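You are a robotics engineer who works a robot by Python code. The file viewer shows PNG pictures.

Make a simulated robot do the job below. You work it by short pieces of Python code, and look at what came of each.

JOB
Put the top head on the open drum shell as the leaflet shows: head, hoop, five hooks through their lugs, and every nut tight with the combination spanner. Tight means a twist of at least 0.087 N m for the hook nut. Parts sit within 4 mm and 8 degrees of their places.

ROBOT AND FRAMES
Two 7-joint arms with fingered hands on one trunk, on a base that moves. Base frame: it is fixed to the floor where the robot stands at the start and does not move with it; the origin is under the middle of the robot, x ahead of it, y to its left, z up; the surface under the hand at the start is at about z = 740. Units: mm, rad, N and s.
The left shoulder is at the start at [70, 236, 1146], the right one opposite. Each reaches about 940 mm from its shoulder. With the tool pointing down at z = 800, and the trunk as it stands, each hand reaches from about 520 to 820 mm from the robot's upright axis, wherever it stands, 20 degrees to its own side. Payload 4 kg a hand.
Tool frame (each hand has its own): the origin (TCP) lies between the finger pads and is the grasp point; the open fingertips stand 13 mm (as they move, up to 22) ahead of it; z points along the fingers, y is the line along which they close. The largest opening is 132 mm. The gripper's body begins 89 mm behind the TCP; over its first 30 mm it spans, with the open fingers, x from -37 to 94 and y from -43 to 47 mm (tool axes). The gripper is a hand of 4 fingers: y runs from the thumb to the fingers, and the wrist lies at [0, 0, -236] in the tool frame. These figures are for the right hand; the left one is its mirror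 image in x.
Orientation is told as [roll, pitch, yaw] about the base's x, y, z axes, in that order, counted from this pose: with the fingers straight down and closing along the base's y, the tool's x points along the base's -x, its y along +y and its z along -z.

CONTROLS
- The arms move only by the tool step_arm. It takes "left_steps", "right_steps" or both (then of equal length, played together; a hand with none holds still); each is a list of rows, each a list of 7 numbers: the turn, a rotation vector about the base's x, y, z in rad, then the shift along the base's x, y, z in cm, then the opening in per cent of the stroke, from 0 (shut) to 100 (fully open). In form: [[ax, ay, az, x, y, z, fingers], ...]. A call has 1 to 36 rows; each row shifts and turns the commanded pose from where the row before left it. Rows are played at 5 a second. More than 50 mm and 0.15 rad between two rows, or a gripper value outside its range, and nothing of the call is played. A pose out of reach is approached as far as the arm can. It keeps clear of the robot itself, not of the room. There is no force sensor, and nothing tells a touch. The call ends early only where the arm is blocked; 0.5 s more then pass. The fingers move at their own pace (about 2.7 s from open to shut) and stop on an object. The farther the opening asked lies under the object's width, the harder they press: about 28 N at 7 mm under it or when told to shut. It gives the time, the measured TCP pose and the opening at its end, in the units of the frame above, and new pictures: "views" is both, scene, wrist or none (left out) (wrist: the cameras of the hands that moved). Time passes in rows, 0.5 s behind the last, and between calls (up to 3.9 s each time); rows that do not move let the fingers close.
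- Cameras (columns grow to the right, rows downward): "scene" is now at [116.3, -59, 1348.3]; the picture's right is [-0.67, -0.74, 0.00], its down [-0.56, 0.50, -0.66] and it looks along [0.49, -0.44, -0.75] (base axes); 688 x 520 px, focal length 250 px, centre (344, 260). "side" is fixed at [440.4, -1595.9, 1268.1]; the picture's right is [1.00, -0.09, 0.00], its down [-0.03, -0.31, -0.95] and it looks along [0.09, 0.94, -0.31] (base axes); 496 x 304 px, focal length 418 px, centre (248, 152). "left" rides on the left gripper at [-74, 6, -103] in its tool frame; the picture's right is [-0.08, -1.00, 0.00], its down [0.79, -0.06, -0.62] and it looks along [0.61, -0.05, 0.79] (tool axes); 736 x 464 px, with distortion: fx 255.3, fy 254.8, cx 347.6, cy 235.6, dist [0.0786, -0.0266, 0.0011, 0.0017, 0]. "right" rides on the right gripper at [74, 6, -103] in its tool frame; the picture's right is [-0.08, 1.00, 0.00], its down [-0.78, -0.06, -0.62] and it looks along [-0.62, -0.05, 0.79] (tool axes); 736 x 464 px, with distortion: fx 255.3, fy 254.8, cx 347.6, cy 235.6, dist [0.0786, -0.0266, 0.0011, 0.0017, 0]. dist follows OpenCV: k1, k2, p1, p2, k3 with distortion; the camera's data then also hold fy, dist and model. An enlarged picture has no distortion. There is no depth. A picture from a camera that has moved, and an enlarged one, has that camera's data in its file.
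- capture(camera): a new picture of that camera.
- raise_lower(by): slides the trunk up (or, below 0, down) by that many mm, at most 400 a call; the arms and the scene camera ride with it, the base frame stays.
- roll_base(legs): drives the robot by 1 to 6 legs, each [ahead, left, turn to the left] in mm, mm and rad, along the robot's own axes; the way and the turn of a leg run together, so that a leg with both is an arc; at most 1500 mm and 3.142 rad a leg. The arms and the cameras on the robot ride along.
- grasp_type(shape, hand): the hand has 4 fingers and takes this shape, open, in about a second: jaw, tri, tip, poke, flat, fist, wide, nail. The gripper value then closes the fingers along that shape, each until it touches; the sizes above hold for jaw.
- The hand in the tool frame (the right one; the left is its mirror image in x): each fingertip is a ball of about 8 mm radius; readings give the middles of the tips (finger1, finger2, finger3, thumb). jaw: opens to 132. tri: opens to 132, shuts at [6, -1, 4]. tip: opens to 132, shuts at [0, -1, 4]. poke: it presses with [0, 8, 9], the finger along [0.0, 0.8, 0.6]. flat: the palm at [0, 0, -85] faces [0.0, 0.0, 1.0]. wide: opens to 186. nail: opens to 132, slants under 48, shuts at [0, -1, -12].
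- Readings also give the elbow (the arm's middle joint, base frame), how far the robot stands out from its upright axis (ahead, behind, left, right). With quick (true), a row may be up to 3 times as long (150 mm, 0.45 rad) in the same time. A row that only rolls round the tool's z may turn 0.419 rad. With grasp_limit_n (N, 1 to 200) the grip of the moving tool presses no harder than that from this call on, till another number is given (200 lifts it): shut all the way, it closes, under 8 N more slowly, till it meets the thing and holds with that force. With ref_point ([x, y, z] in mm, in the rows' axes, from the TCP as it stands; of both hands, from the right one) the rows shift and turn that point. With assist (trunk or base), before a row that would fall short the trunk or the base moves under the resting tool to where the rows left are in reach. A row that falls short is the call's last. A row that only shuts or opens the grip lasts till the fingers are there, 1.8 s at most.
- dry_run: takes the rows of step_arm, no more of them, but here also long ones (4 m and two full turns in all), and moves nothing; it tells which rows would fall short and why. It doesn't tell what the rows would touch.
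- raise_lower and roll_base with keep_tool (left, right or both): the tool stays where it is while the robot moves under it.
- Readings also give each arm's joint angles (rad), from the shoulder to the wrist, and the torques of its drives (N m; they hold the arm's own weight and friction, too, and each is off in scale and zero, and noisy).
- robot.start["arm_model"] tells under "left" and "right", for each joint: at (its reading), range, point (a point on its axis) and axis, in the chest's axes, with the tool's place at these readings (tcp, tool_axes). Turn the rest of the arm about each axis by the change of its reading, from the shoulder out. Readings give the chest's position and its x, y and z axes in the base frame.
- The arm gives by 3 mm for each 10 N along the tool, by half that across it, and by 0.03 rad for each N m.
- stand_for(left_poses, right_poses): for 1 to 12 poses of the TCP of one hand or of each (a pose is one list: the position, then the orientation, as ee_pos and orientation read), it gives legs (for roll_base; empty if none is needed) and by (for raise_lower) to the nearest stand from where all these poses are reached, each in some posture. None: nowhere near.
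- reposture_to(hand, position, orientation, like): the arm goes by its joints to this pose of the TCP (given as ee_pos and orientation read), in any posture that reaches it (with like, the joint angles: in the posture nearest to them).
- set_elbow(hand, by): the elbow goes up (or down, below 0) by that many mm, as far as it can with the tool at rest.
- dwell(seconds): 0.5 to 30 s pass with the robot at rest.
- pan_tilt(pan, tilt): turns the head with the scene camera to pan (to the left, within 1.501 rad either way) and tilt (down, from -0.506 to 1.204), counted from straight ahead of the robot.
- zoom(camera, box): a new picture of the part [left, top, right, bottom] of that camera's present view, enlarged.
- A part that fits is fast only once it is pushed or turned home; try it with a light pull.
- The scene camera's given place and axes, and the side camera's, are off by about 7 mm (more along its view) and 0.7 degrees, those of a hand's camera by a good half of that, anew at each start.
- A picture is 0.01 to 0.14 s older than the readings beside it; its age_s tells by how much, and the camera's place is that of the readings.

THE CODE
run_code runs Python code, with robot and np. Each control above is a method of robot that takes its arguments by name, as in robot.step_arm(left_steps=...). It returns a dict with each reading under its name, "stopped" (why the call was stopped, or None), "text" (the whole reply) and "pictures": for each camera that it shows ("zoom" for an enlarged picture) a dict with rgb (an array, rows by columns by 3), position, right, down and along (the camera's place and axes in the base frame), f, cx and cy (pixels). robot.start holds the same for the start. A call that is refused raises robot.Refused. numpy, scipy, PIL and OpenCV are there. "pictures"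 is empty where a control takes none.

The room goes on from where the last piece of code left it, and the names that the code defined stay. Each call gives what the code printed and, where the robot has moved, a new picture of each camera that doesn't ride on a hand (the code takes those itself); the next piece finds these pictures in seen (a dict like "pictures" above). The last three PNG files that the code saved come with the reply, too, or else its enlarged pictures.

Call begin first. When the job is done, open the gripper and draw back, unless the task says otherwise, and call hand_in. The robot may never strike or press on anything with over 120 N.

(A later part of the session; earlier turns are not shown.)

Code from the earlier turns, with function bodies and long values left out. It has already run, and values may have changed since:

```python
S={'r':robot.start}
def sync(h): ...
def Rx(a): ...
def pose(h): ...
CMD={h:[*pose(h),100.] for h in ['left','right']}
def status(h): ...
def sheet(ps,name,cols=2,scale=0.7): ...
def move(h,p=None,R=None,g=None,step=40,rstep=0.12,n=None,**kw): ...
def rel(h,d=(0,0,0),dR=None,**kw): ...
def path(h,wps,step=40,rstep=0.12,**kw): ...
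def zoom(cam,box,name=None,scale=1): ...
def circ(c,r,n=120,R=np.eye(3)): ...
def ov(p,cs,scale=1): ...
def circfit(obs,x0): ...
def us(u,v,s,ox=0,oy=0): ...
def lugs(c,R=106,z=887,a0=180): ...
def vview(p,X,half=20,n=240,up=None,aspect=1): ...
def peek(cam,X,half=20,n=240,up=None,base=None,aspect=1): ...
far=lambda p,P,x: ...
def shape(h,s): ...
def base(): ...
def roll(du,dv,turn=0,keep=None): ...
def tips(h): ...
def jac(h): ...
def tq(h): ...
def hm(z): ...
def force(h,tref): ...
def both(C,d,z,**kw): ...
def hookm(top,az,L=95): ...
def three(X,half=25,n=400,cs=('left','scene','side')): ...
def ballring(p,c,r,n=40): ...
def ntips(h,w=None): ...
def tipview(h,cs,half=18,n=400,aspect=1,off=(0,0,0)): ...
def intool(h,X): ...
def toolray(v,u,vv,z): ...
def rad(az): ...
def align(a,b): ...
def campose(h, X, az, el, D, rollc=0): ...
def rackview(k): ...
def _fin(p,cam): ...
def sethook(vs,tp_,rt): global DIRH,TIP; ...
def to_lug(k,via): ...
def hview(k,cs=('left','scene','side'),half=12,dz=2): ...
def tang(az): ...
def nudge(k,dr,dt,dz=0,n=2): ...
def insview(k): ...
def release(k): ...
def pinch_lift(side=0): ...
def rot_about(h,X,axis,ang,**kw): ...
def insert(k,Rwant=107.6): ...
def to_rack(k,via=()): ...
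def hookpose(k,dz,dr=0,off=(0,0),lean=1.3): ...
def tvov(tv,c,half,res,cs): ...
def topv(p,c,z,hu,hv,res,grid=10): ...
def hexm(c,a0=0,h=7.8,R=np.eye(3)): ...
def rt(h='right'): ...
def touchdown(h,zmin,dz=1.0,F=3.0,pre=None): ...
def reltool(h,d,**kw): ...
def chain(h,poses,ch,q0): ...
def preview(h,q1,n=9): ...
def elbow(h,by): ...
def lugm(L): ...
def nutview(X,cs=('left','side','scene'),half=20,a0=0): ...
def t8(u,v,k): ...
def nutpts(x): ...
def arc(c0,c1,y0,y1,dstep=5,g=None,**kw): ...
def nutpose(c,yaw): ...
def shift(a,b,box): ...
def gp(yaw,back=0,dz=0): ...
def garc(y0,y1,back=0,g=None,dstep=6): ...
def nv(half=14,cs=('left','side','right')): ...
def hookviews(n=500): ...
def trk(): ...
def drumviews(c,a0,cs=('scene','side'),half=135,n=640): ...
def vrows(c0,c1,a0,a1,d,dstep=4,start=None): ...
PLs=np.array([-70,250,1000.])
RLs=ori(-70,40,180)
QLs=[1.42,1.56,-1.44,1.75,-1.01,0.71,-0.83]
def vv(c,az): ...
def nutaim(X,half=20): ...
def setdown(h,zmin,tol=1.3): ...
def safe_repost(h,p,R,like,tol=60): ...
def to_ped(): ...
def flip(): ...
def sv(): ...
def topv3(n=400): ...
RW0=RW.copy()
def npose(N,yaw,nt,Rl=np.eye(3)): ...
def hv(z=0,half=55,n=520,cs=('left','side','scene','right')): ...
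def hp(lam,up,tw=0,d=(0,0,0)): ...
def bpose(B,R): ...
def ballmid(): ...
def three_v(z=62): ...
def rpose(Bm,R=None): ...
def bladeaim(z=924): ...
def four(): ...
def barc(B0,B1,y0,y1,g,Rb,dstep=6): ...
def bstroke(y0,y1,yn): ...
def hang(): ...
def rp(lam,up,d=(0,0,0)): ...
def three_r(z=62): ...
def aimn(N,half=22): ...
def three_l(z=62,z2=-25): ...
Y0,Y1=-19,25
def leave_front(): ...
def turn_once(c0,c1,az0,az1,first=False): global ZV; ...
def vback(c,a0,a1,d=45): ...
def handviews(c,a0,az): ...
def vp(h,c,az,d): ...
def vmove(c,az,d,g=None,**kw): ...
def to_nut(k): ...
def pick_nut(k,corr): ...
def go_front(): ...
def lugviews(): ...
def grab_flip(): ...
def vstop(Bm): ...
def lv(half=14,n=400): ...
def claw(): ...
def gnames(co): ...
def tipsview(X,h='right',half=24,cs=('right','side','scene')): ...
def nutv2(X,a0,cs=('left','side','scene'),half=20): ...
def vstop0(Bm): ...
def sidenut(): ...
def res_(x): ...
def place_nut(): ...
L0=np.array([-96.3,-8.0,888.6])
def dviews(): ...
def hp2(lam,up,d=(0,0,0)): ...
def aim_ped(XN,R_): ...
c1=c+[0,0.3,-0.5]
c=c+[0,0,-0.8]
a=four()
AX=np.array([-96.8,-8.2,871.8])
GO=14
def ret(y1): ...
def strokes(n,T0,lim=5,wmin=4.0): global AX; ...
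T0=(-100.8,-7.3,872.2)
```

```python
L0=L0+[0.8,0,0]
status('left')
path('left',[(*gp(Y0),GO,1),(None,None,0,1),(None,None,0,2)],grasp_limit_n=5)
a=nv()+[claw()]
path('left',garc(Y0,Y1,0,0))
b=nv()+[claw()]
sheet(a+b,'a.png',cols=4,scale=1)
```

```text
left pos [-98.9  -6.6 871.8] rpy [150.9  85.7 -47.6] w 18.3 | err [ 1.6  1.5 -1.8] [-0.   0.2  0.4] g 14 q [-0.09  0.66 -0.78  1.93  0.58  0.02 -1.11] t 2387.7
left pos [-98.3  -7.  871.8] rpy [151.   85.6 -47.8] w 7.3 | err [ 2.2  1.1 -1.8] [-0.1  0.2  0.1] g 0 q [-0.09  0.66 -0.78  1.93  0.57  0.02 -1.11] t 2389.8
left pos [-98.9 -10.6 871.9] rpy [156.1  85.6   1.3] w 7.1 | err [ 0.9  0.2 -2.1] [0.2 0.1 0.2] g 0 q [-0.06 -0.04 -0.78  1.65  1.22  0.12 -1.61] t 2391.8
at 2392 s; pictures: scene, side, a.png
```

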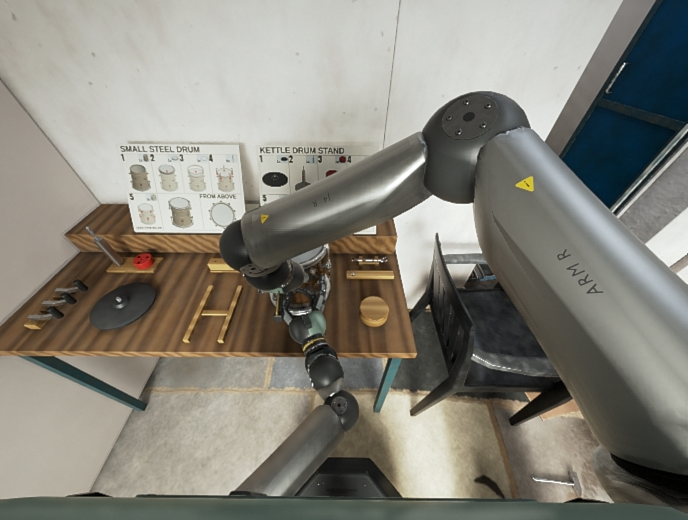

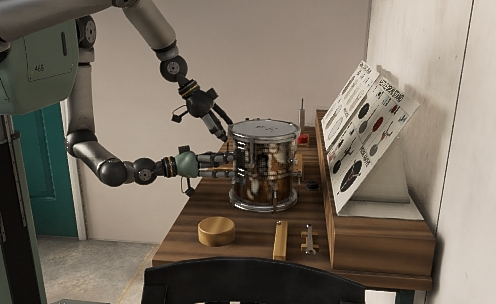

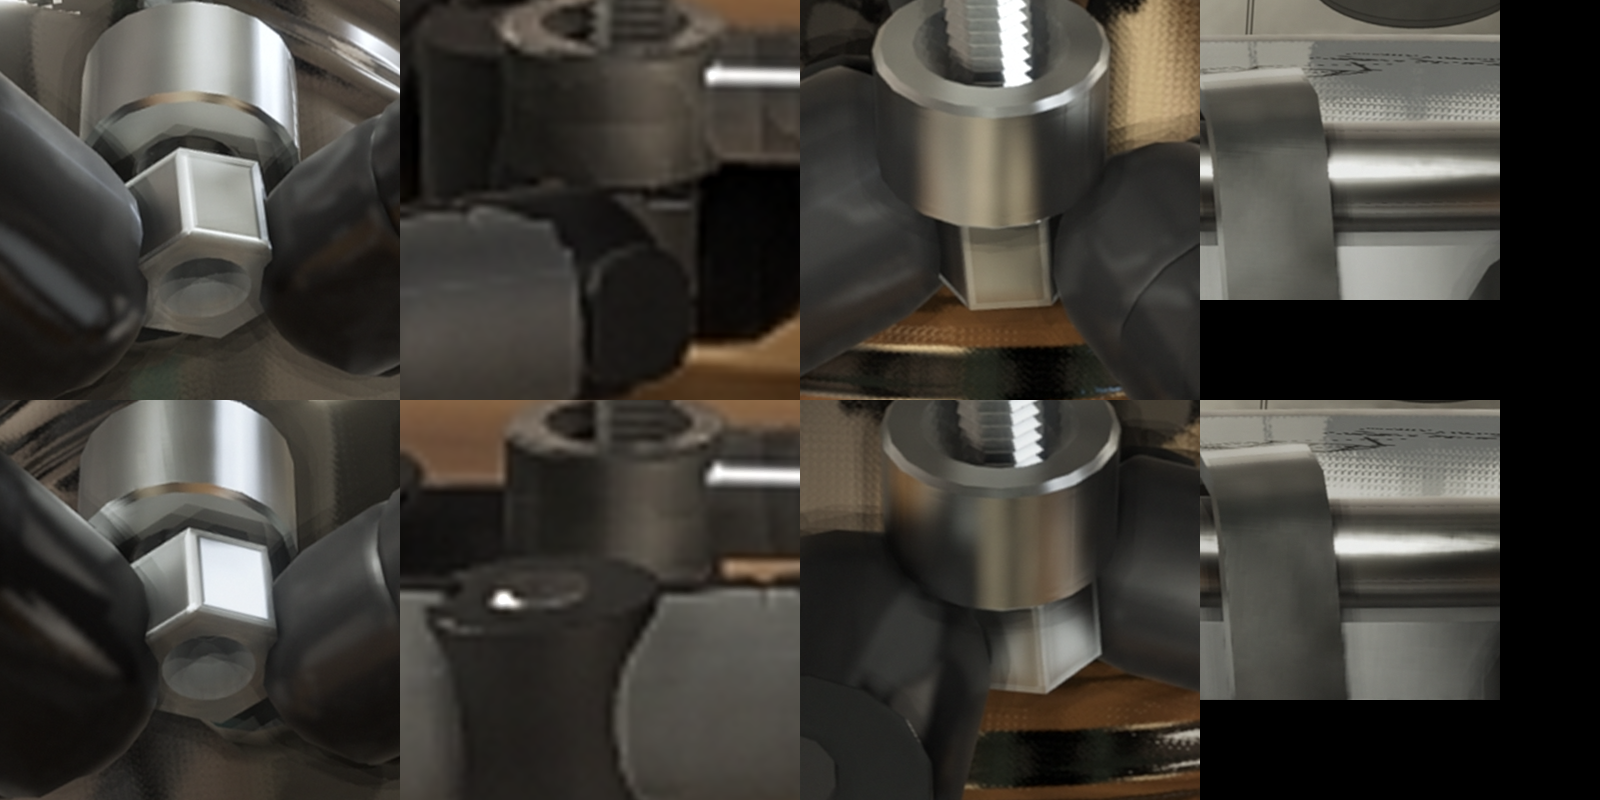

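```python
path('left',[(None,None,GO,1),(None,None,GO,1)],q=True); RW=Rx(0.5)@RW0; AX=AX+[0,0,-1.0]
path('left',ret(Y1),q=True)
T0=(-99.3,-7.2,871.6)
strokes(8,T0)
sheet(nv()+[claw()]+hookviews(400),'a.png',cols=4,scale=1)
```

```text
w [5.0, 5.0, 8.6, 5.7, 5.9, 8.8, 8.5, 6.4] zend [871.0, 872.4, 871.3, 872.0, 871.8, 871.3, 873.3, 872.0] mean e [-0.1 -0.1  0.7] AX [-96.2  -8.6 878.8]
at 2452 s; pictures: scene, side, a.png
```

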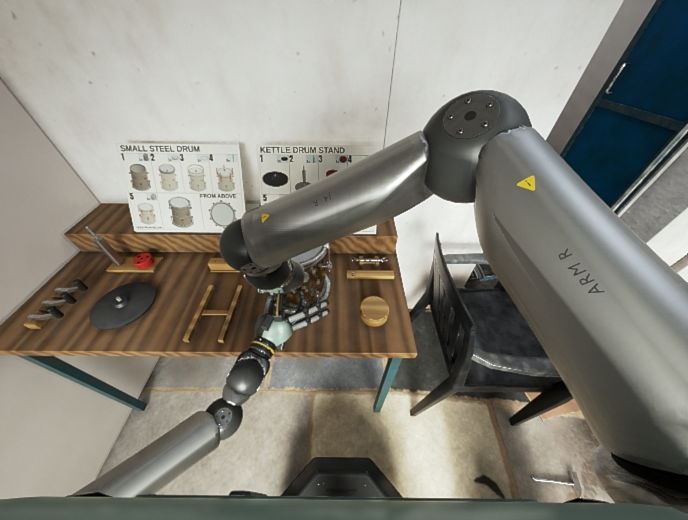

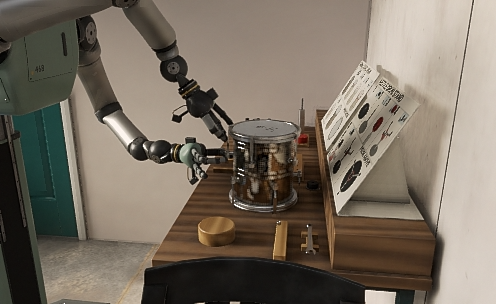

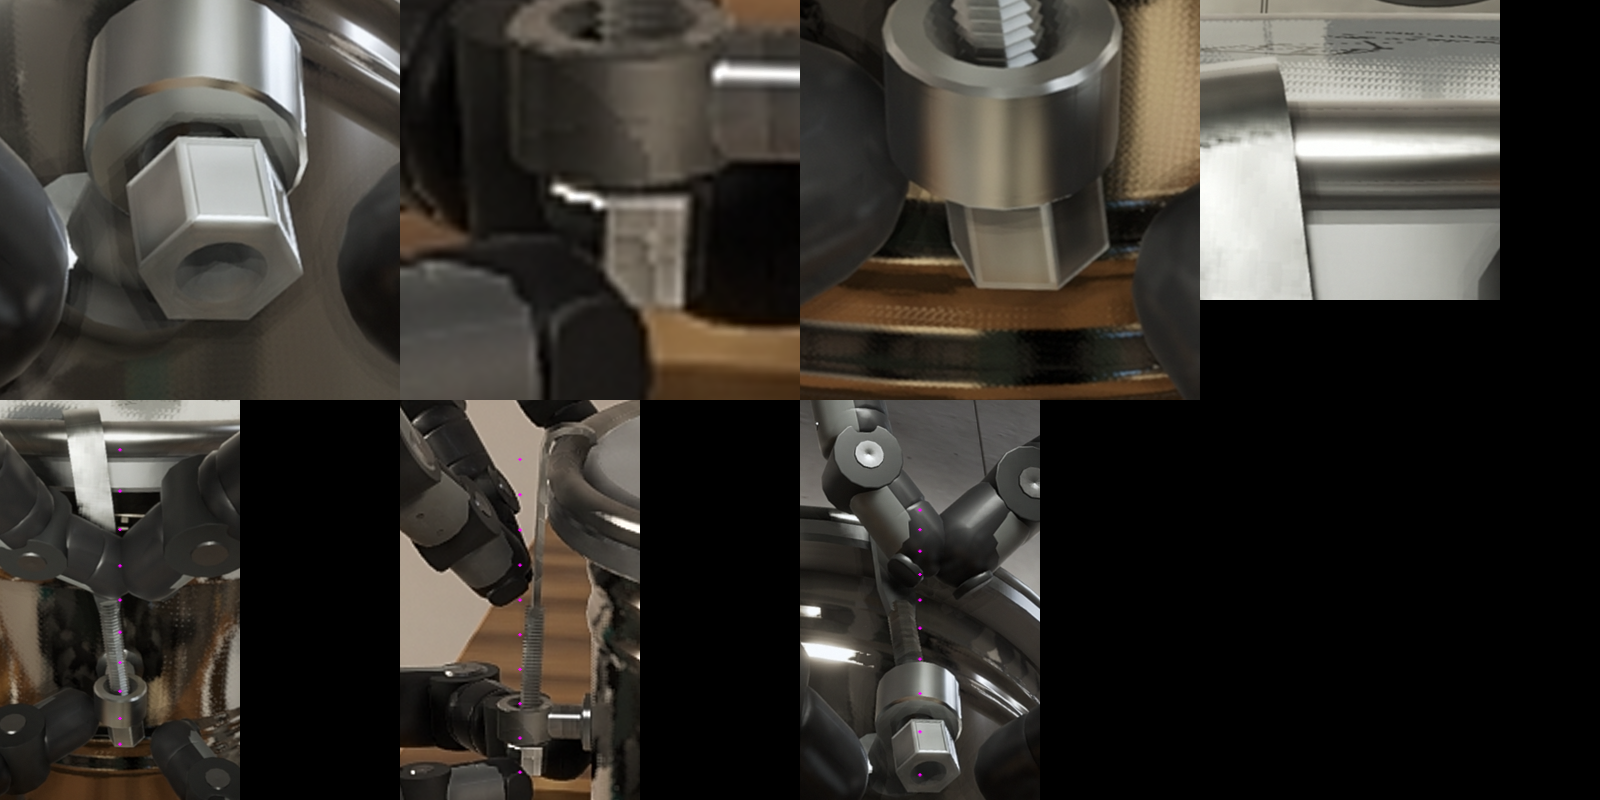

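```python
RW=Rx(3)@RW0
T0=(-98.9,-7.6,871.9)
strokes(14,T0)
sheet(nv()+[claw()]+hookviews(400),'a.png',cols=4,scale=1)
```

```text
w [6.7, 8.1, 5.9, 7.9, 7.3, 8.3, 5.6, 5.9, 6.7, 7.0, 5.7, 8.9, 7.8, 5.9] zend [873.0, 871.9, 872.1, 871.8, 872.3, 873.0, 871.2, 871.9, 872.0, 872.1, 871.7, 872.3, 872.7, 872.7] mean e [ 0.  -0.2  0.5] AX [-96.1  -9.6 887.3]
at 2550 s; pictures: scene, side, a.png
```

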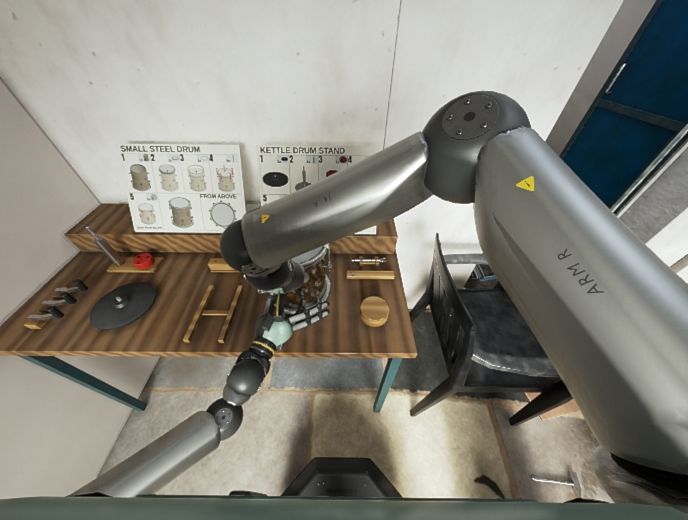

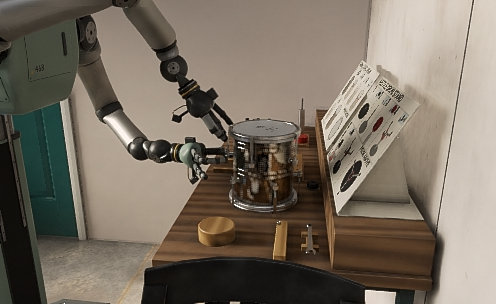

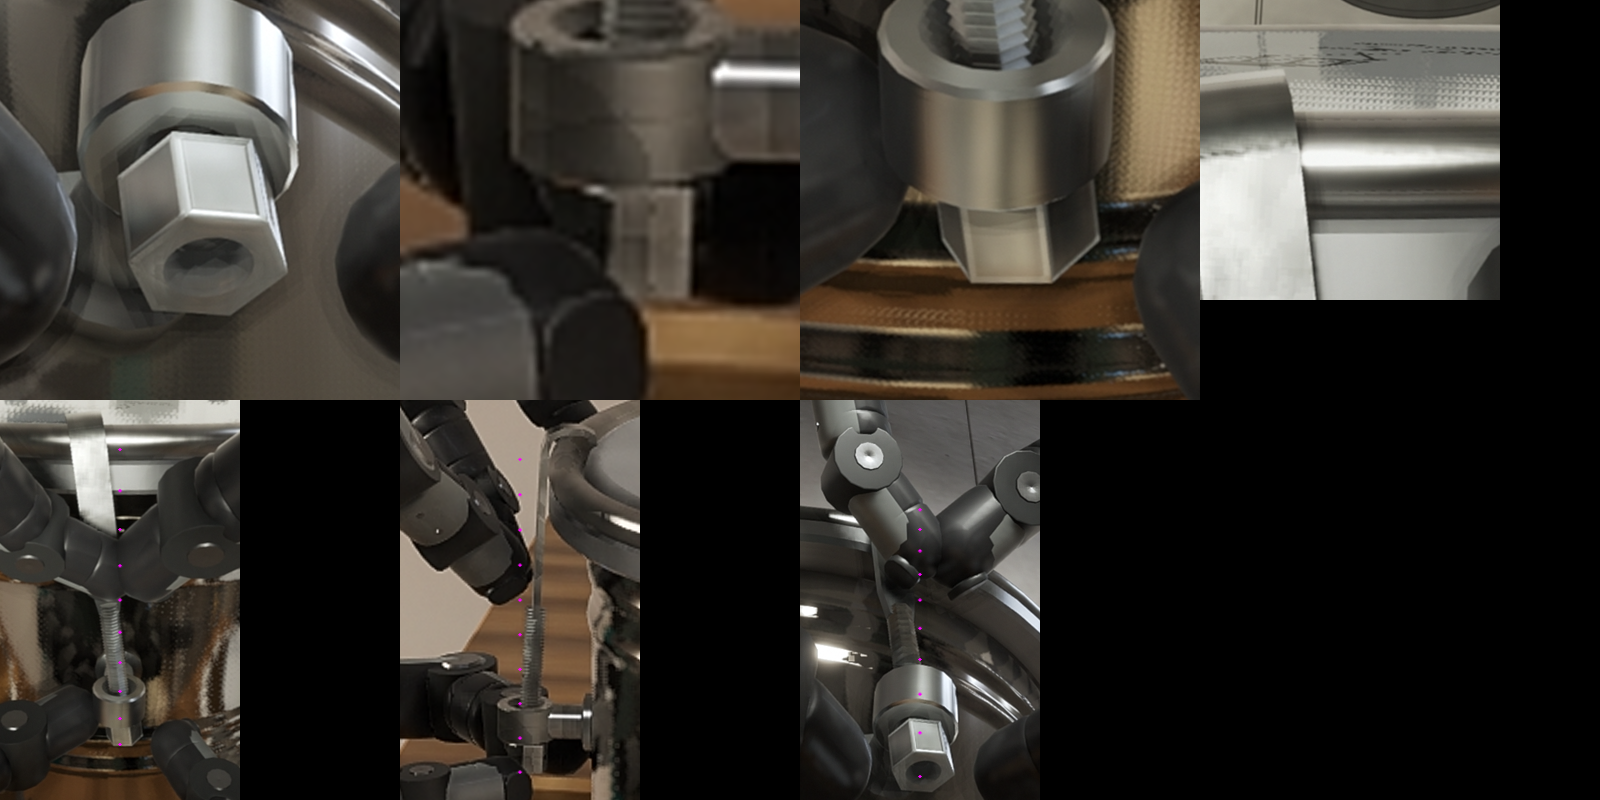

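```python
sync('left'); pV=CMD['right'][0].copy(); print(pV)
rel('right',[-8,0,0],n=3,q=True); move('right',g=11,n=3,q=True)
rel('right',[0,5,0],n=2,q=True); rel('right',[11,1,0],n=4)
a=bladeaim(930)
rel('right',[0.5,-7.5,0],n=5)
sheet(a+[peek('right',L0+[5,0,30],55,400)]+bladeaim(930)+[peek('right',L0+[5,0,30],55,400)],'a.png',cols=4,scale=1)
```

```text
[-104.787  -11.578  933.604]
right pos [-101.9   -5.9  934.3] rpy [  0.1 -34.6   4.1] w 14.3 | err [-0.1 -0.4  0.7] [0.  0.4 0.1] g 11 q [ 1.95 -0.26 -2.02  1.6  -1.15 -0.25  1.79] t 2553.6
right pos [-100.5  -13.6  933.7] rpy [  0.1 -34.7   4.2] w 14.3 | err [ 0.8 -0.5  0.1] [0.  0.3 0.2] g 11 q [ 1.95 -0.24 -2.02  1.62 -1.15 -0.26  1.79] t 2555.0
at 2555 s; pictures: scene, side, a.png
```

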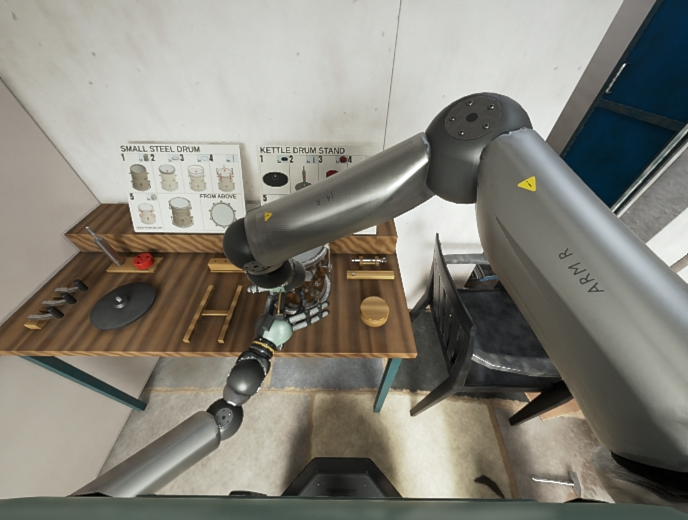

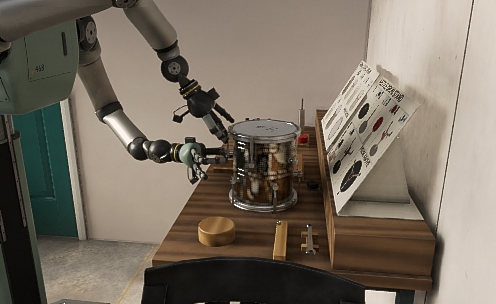

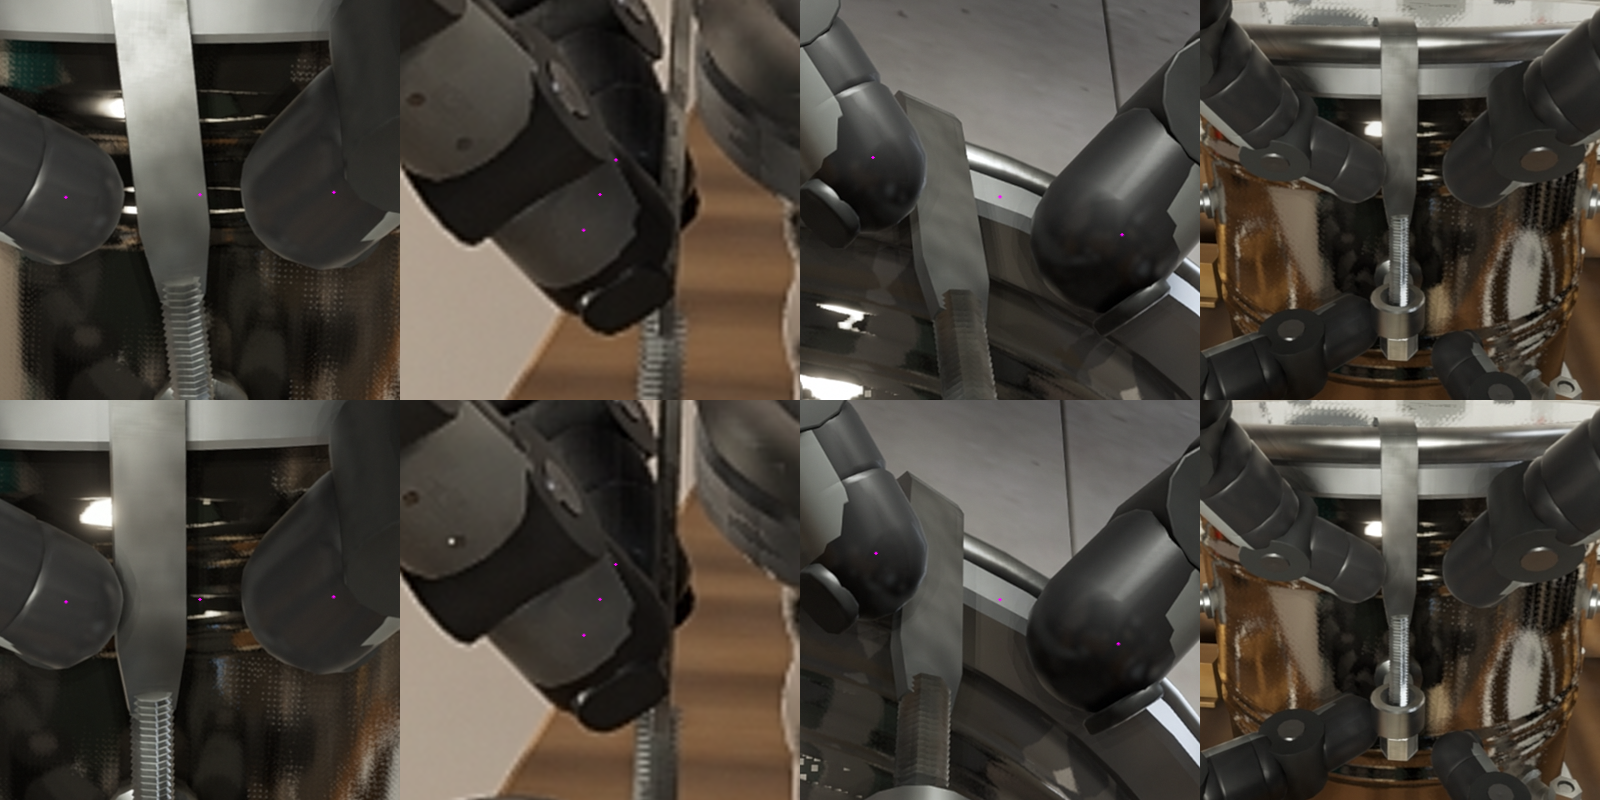

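```python
rel('right',[0,3,0],n=2,q=True); rel('right',[-12,0,0],n=3,q=True); move('right',g=0,n=3,q=True)
move('right',pV+[-4,0.8,0],n=3,q=True); move('right',pV+[0.3,0.9,0],n=3)
sheet(nv()+[claw()]+bladeaim(930)+[sidenut()],'a.png',cols=4,scale=1)
```

```text
right pos [-105.4  -10.7  935.1] rpy [  0.1 -34.6   4.2] w 0.2 | err [-1.  -0.1  1.5] [0.  0.4 0.2] g 0 q [ 1.94 -0.24 -2.01  1.62 -1.16 -0.26  1.8 ] t 2560.1
at 2560 s; pictures: scene, side, a.png
```

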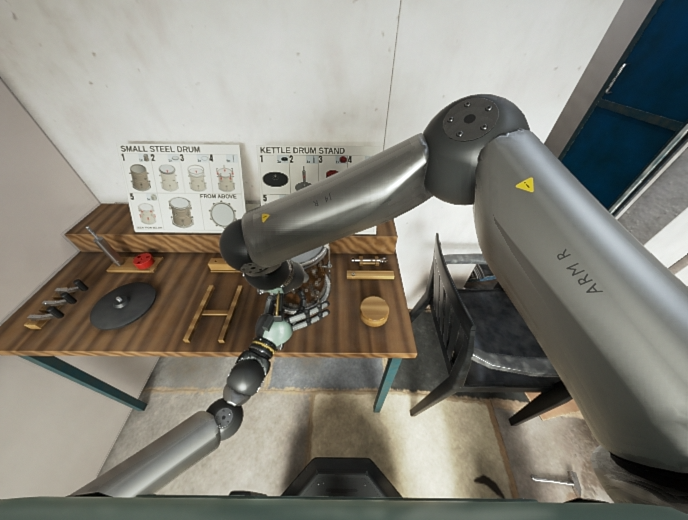

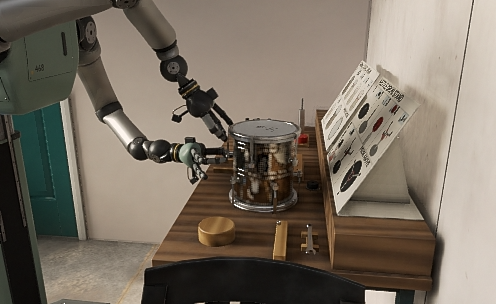

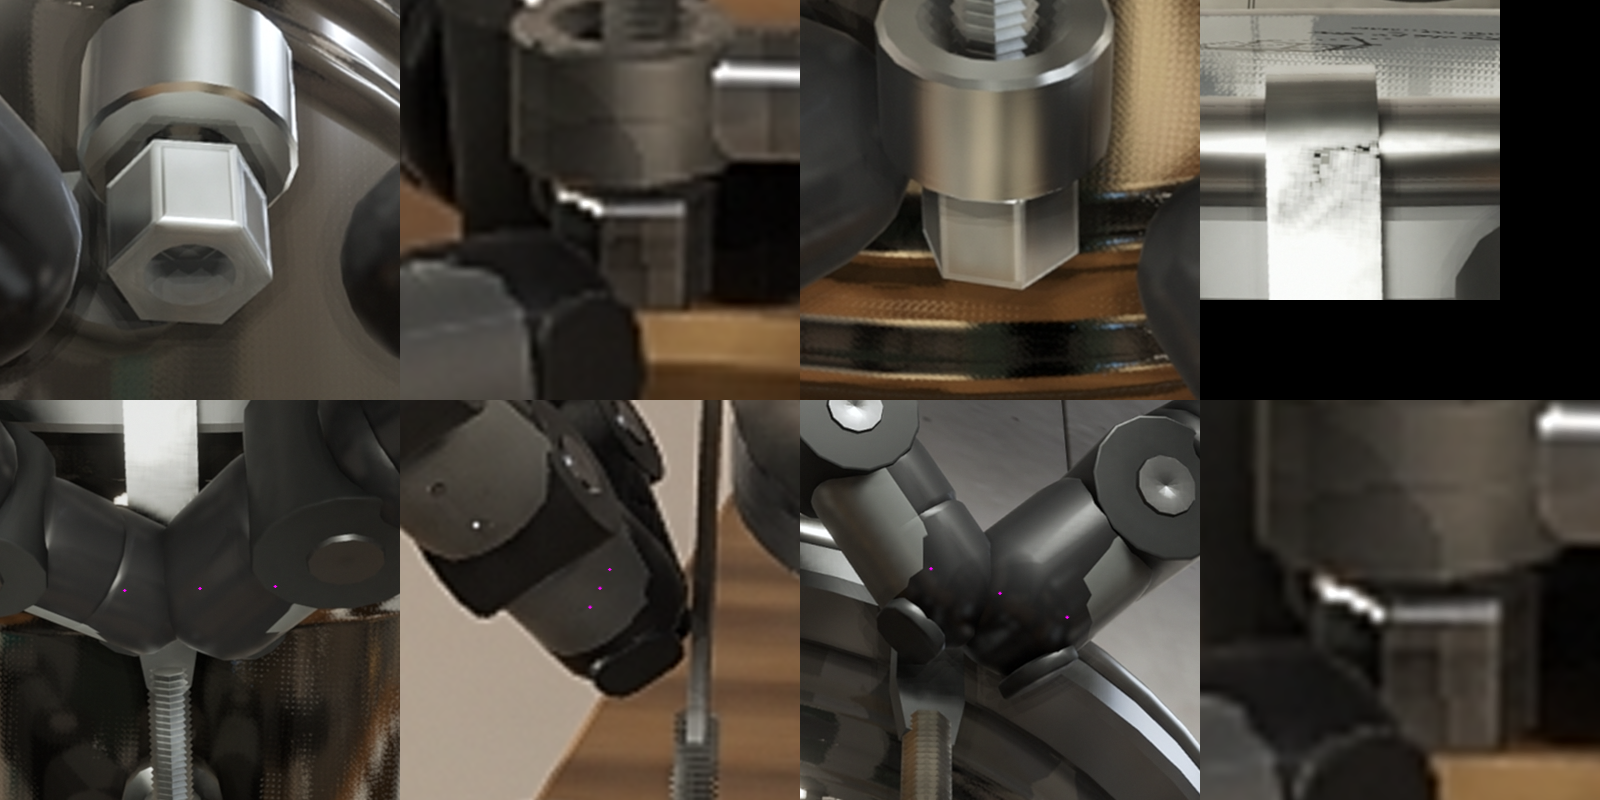

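```python
rel('right',[2.0,0.2,0],n=2,q=True)
RW=Rx(1)@RW0
def setAX():
    global AX
    sync('left'); AX=np.zeros(3); AX=CMD['left'][0]-gp(Y0)[0]; print('AX',AX.round(1))
setAX()
T0=(-98.9,-7.8,872.2)
strokes(16,T0)
sheet(nv()+[claw()]+hookviews(400)+[sidenut()],'a.png',cols=4,scale=1)
```

```text
AX [-94.9  -8.5 873.4]
w [9.2, 7.0, 6.0, 5.6, 6.5, 7.5, 8.7, 6.6, 7.9, 7.8, 6.3, 5.4, 8.2, 6.9, 8.4, 6.7] zend [871.8, 872.5, 872.5, 872.2, 872.0, 873.6, 872.2, 873.6, 873.4, 873.0, 871.6, 872.2, 872.6, 872.3, 873.4, 871.7] mean e [ 0.3 -0.1  0.5] AX [-93.1  -9.1 883.4]
at 2673 s; pictures: scene, side, a.png
```

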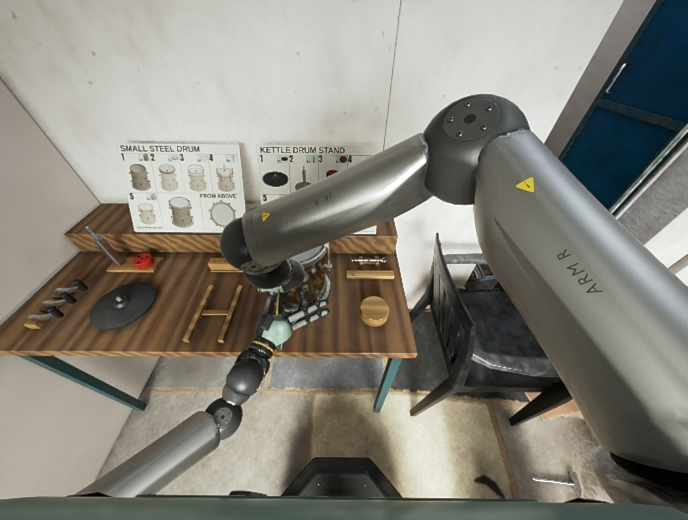

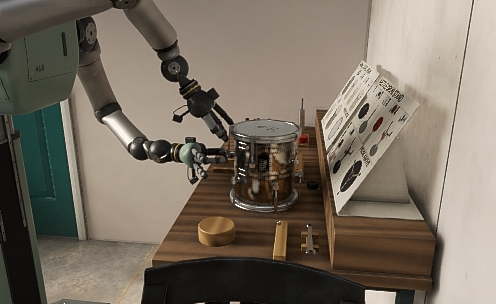

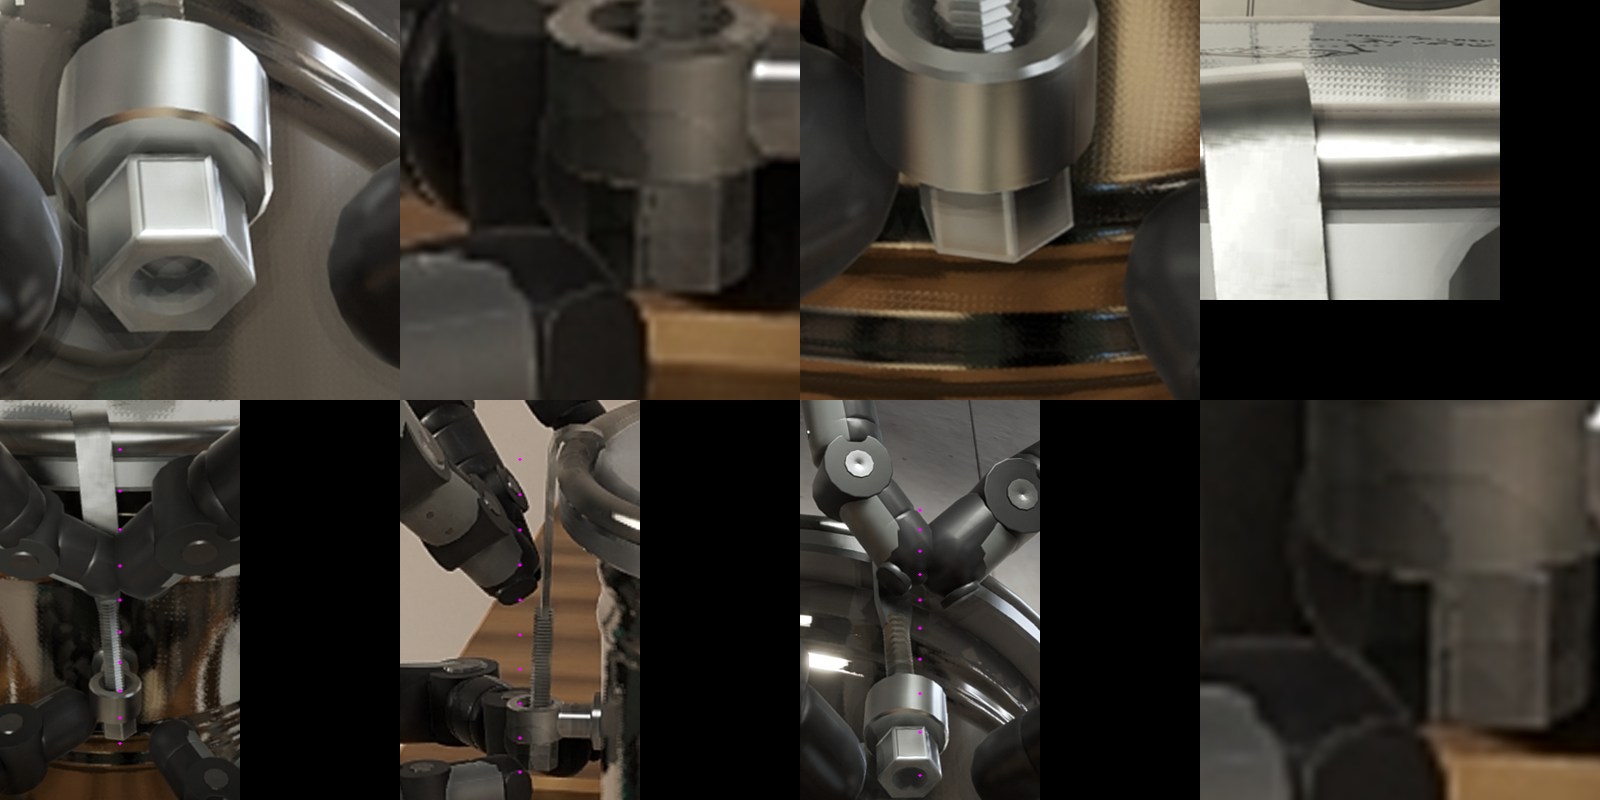

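```python
RW=RW0
leave_front()
safe_repost('left',PLs,RLs,QLs,90)
C=np.array([14.,2.5]); a0=185.5
v_=peek('scene',[C[0],C[1],880],135,700)
sheet([ov(v_,[circ([C[0],C[1],958.5],98.4,90),*[circ(L,7.75,12) for L in lugs(C,106.3,888.6,a0)],lugs(C,106.3,835,a0+36)])]+drumviews(C,a0,cs=('side',),n=700),'m.png',2,1)
```

```text
q [ 0.06  1.38 -1.27  2.25  1.02  0.12 -0.8 ] e 0.0 dev 8
left pos [-199.9  109.8  949.7] rpy [179.7  86.1 -25.6] w 40.6 | err [ 0.1 -0.2 -0.3] [ 0.   0.1 -0.3] g 31 q [-0.01  1.38 -1.2   2.24  1.01  0.13 -0.8 ] t 2681.3
left pos [-166.8  240.7  999.4] rpy [  0.   50.2 109.8] w 40.8 | err [ 0.2  0.7 -0.6] [-0.2 -0.1 -0.2] g 31 q [-0.13  1.96 -0.32  1.82 -0.25  0.87 -0.49] t 2684.0
base (array([-554.014, -139.258]), np.float64(-0.14323944878270595))
left pos [ -67.7  249.8 1000.3] rpy [  0.   50.2 109.9] w 40.8 | err [0. 0. 0.] [0. 0. 0.] g 31 q [-0.13  1.96 -0.32  1.82 -0.25  0.87 -0.49] t 2685.8
right pos [ -29.6 -222.1  979.6] rpy [ -0.1 -38.3  50. ] w 40.5 | err [0. 0. 0.] [0. 0. 0.] g 31 q [ 2.03  0.87 -2.11  2.23 -0.64 -0.17  0.41] t 2685.8
q [ 1.24  1.57 -1.24  1.76 -1.03  0.72 -0.83] e 0.0 dev 44
left pos [ -70.4  251.4 1000.2] rpy [ -0.2  50.  109.8] w 40.8 | err [-0.4  1.4  0.2] [ 0.  -0.1 -0.1] g 31 q [ 0.83  1.58 -0.83  1.76 -1.02  0.72 -0.83] t 2689.2
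at 2689 s; pictures: scene, side, m.png
```

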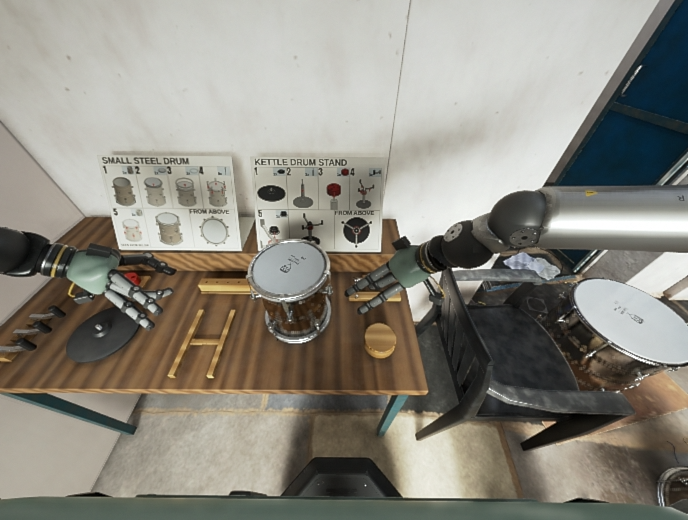

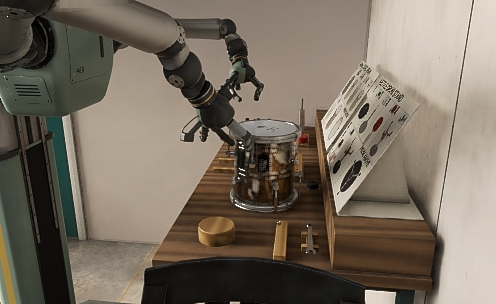

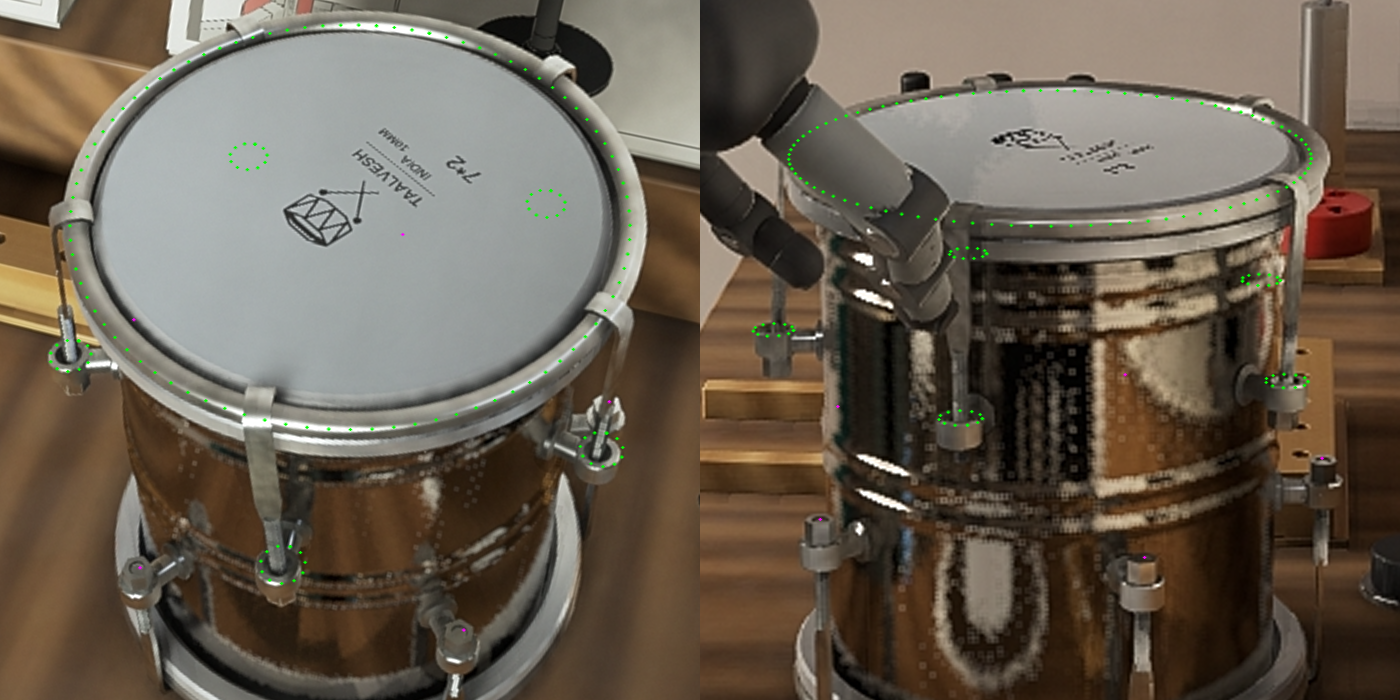

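```python
MODE={'left':'V','right':'shut'}; ZV=852.
C=np.array([13.5,3.0]); a0=185.3
vmove(C,115,70,step=30,rstep=0.1,grasp_limit_n=200,q=True)
vmove(C,115,45,n=4,q=True)
vmove(C,115,6,step=12)
LE=lugs(C,106.3,888.6,a0)[1]
sheet(handviews(C,a0,115)+[peek('side',LE,50,400,aspect=1.9),peek('scene',LE,50,400,aspect=1.9)],'m.png',2,1)
```

```text
left pos [-28.9  95.1 855.9] rpy [  0.1  50.  115. ] w 40.8 | err [1.4 0.6 1.1] [-0.   0.1 -0.1] g 31 q [ 0.66  1.25 -0.98  1.87 -0.67  0.23 -0.67] t 2695.4
right pos [ 58.6 -94.7 856.8] rpy [  0.4 -49.8 114.6] w 0.0 | err [ 0.9 -0.4 -0.5] [-0.2  0.2 -0.1] g 0 q [ 1.54  0.16 -2.25  0.89 -0.24  1.09 -0.6 ] t 2695.4
at 2695 s; pictures: scene, side, m.png
```

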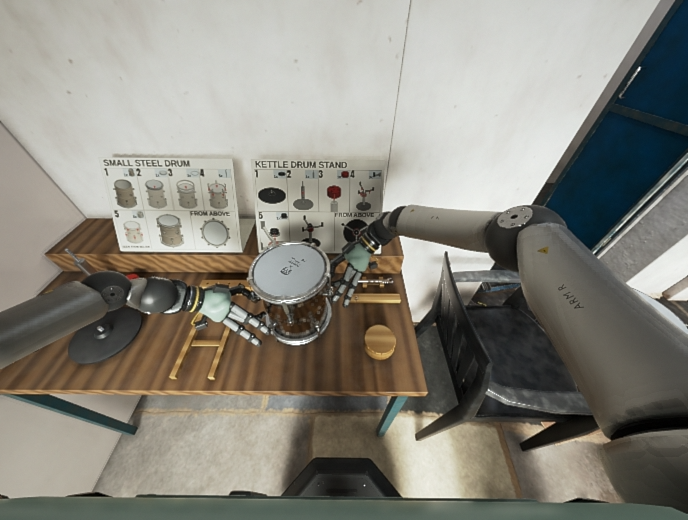

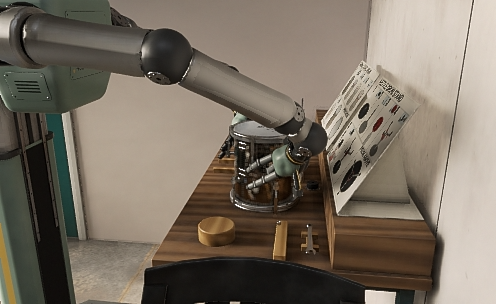

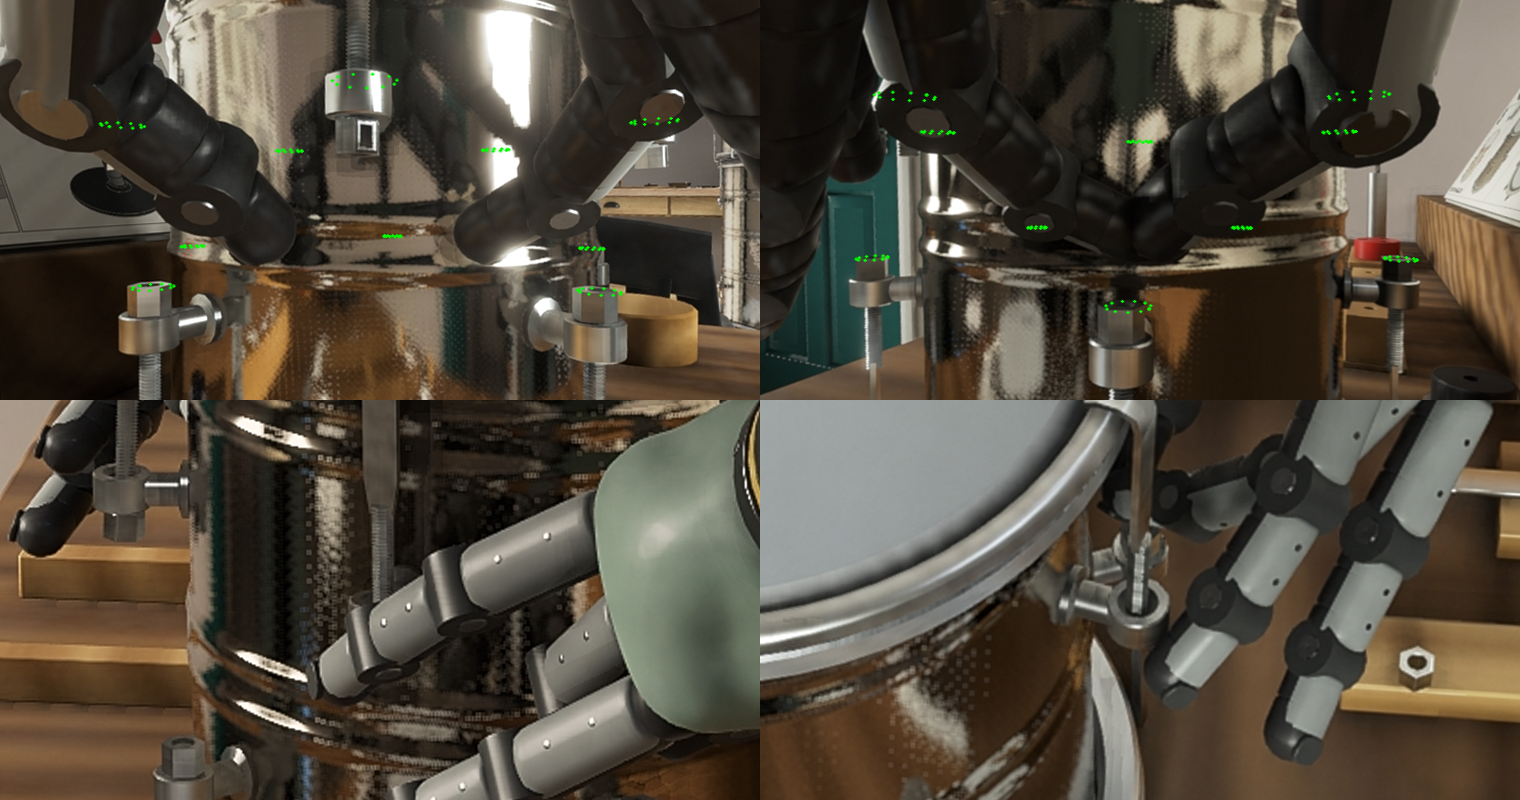

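```python
C1=np.array([7.0,2.6])
ims=turn_once(C,C1,115,75); vback(C1,75,111)
sheet(ims,'v.png',2,0.7)
C=np.array([2.,3.]); a0=150.
v_=peek('scene',[C[0],C[1],880],135,500)
sheet(drumviews(C,a0,n=500)+handviews(C,a0,111),'m.png',2,1)
```

```text
at 2710 s; pictures: scene, side, v.png, m.png
```

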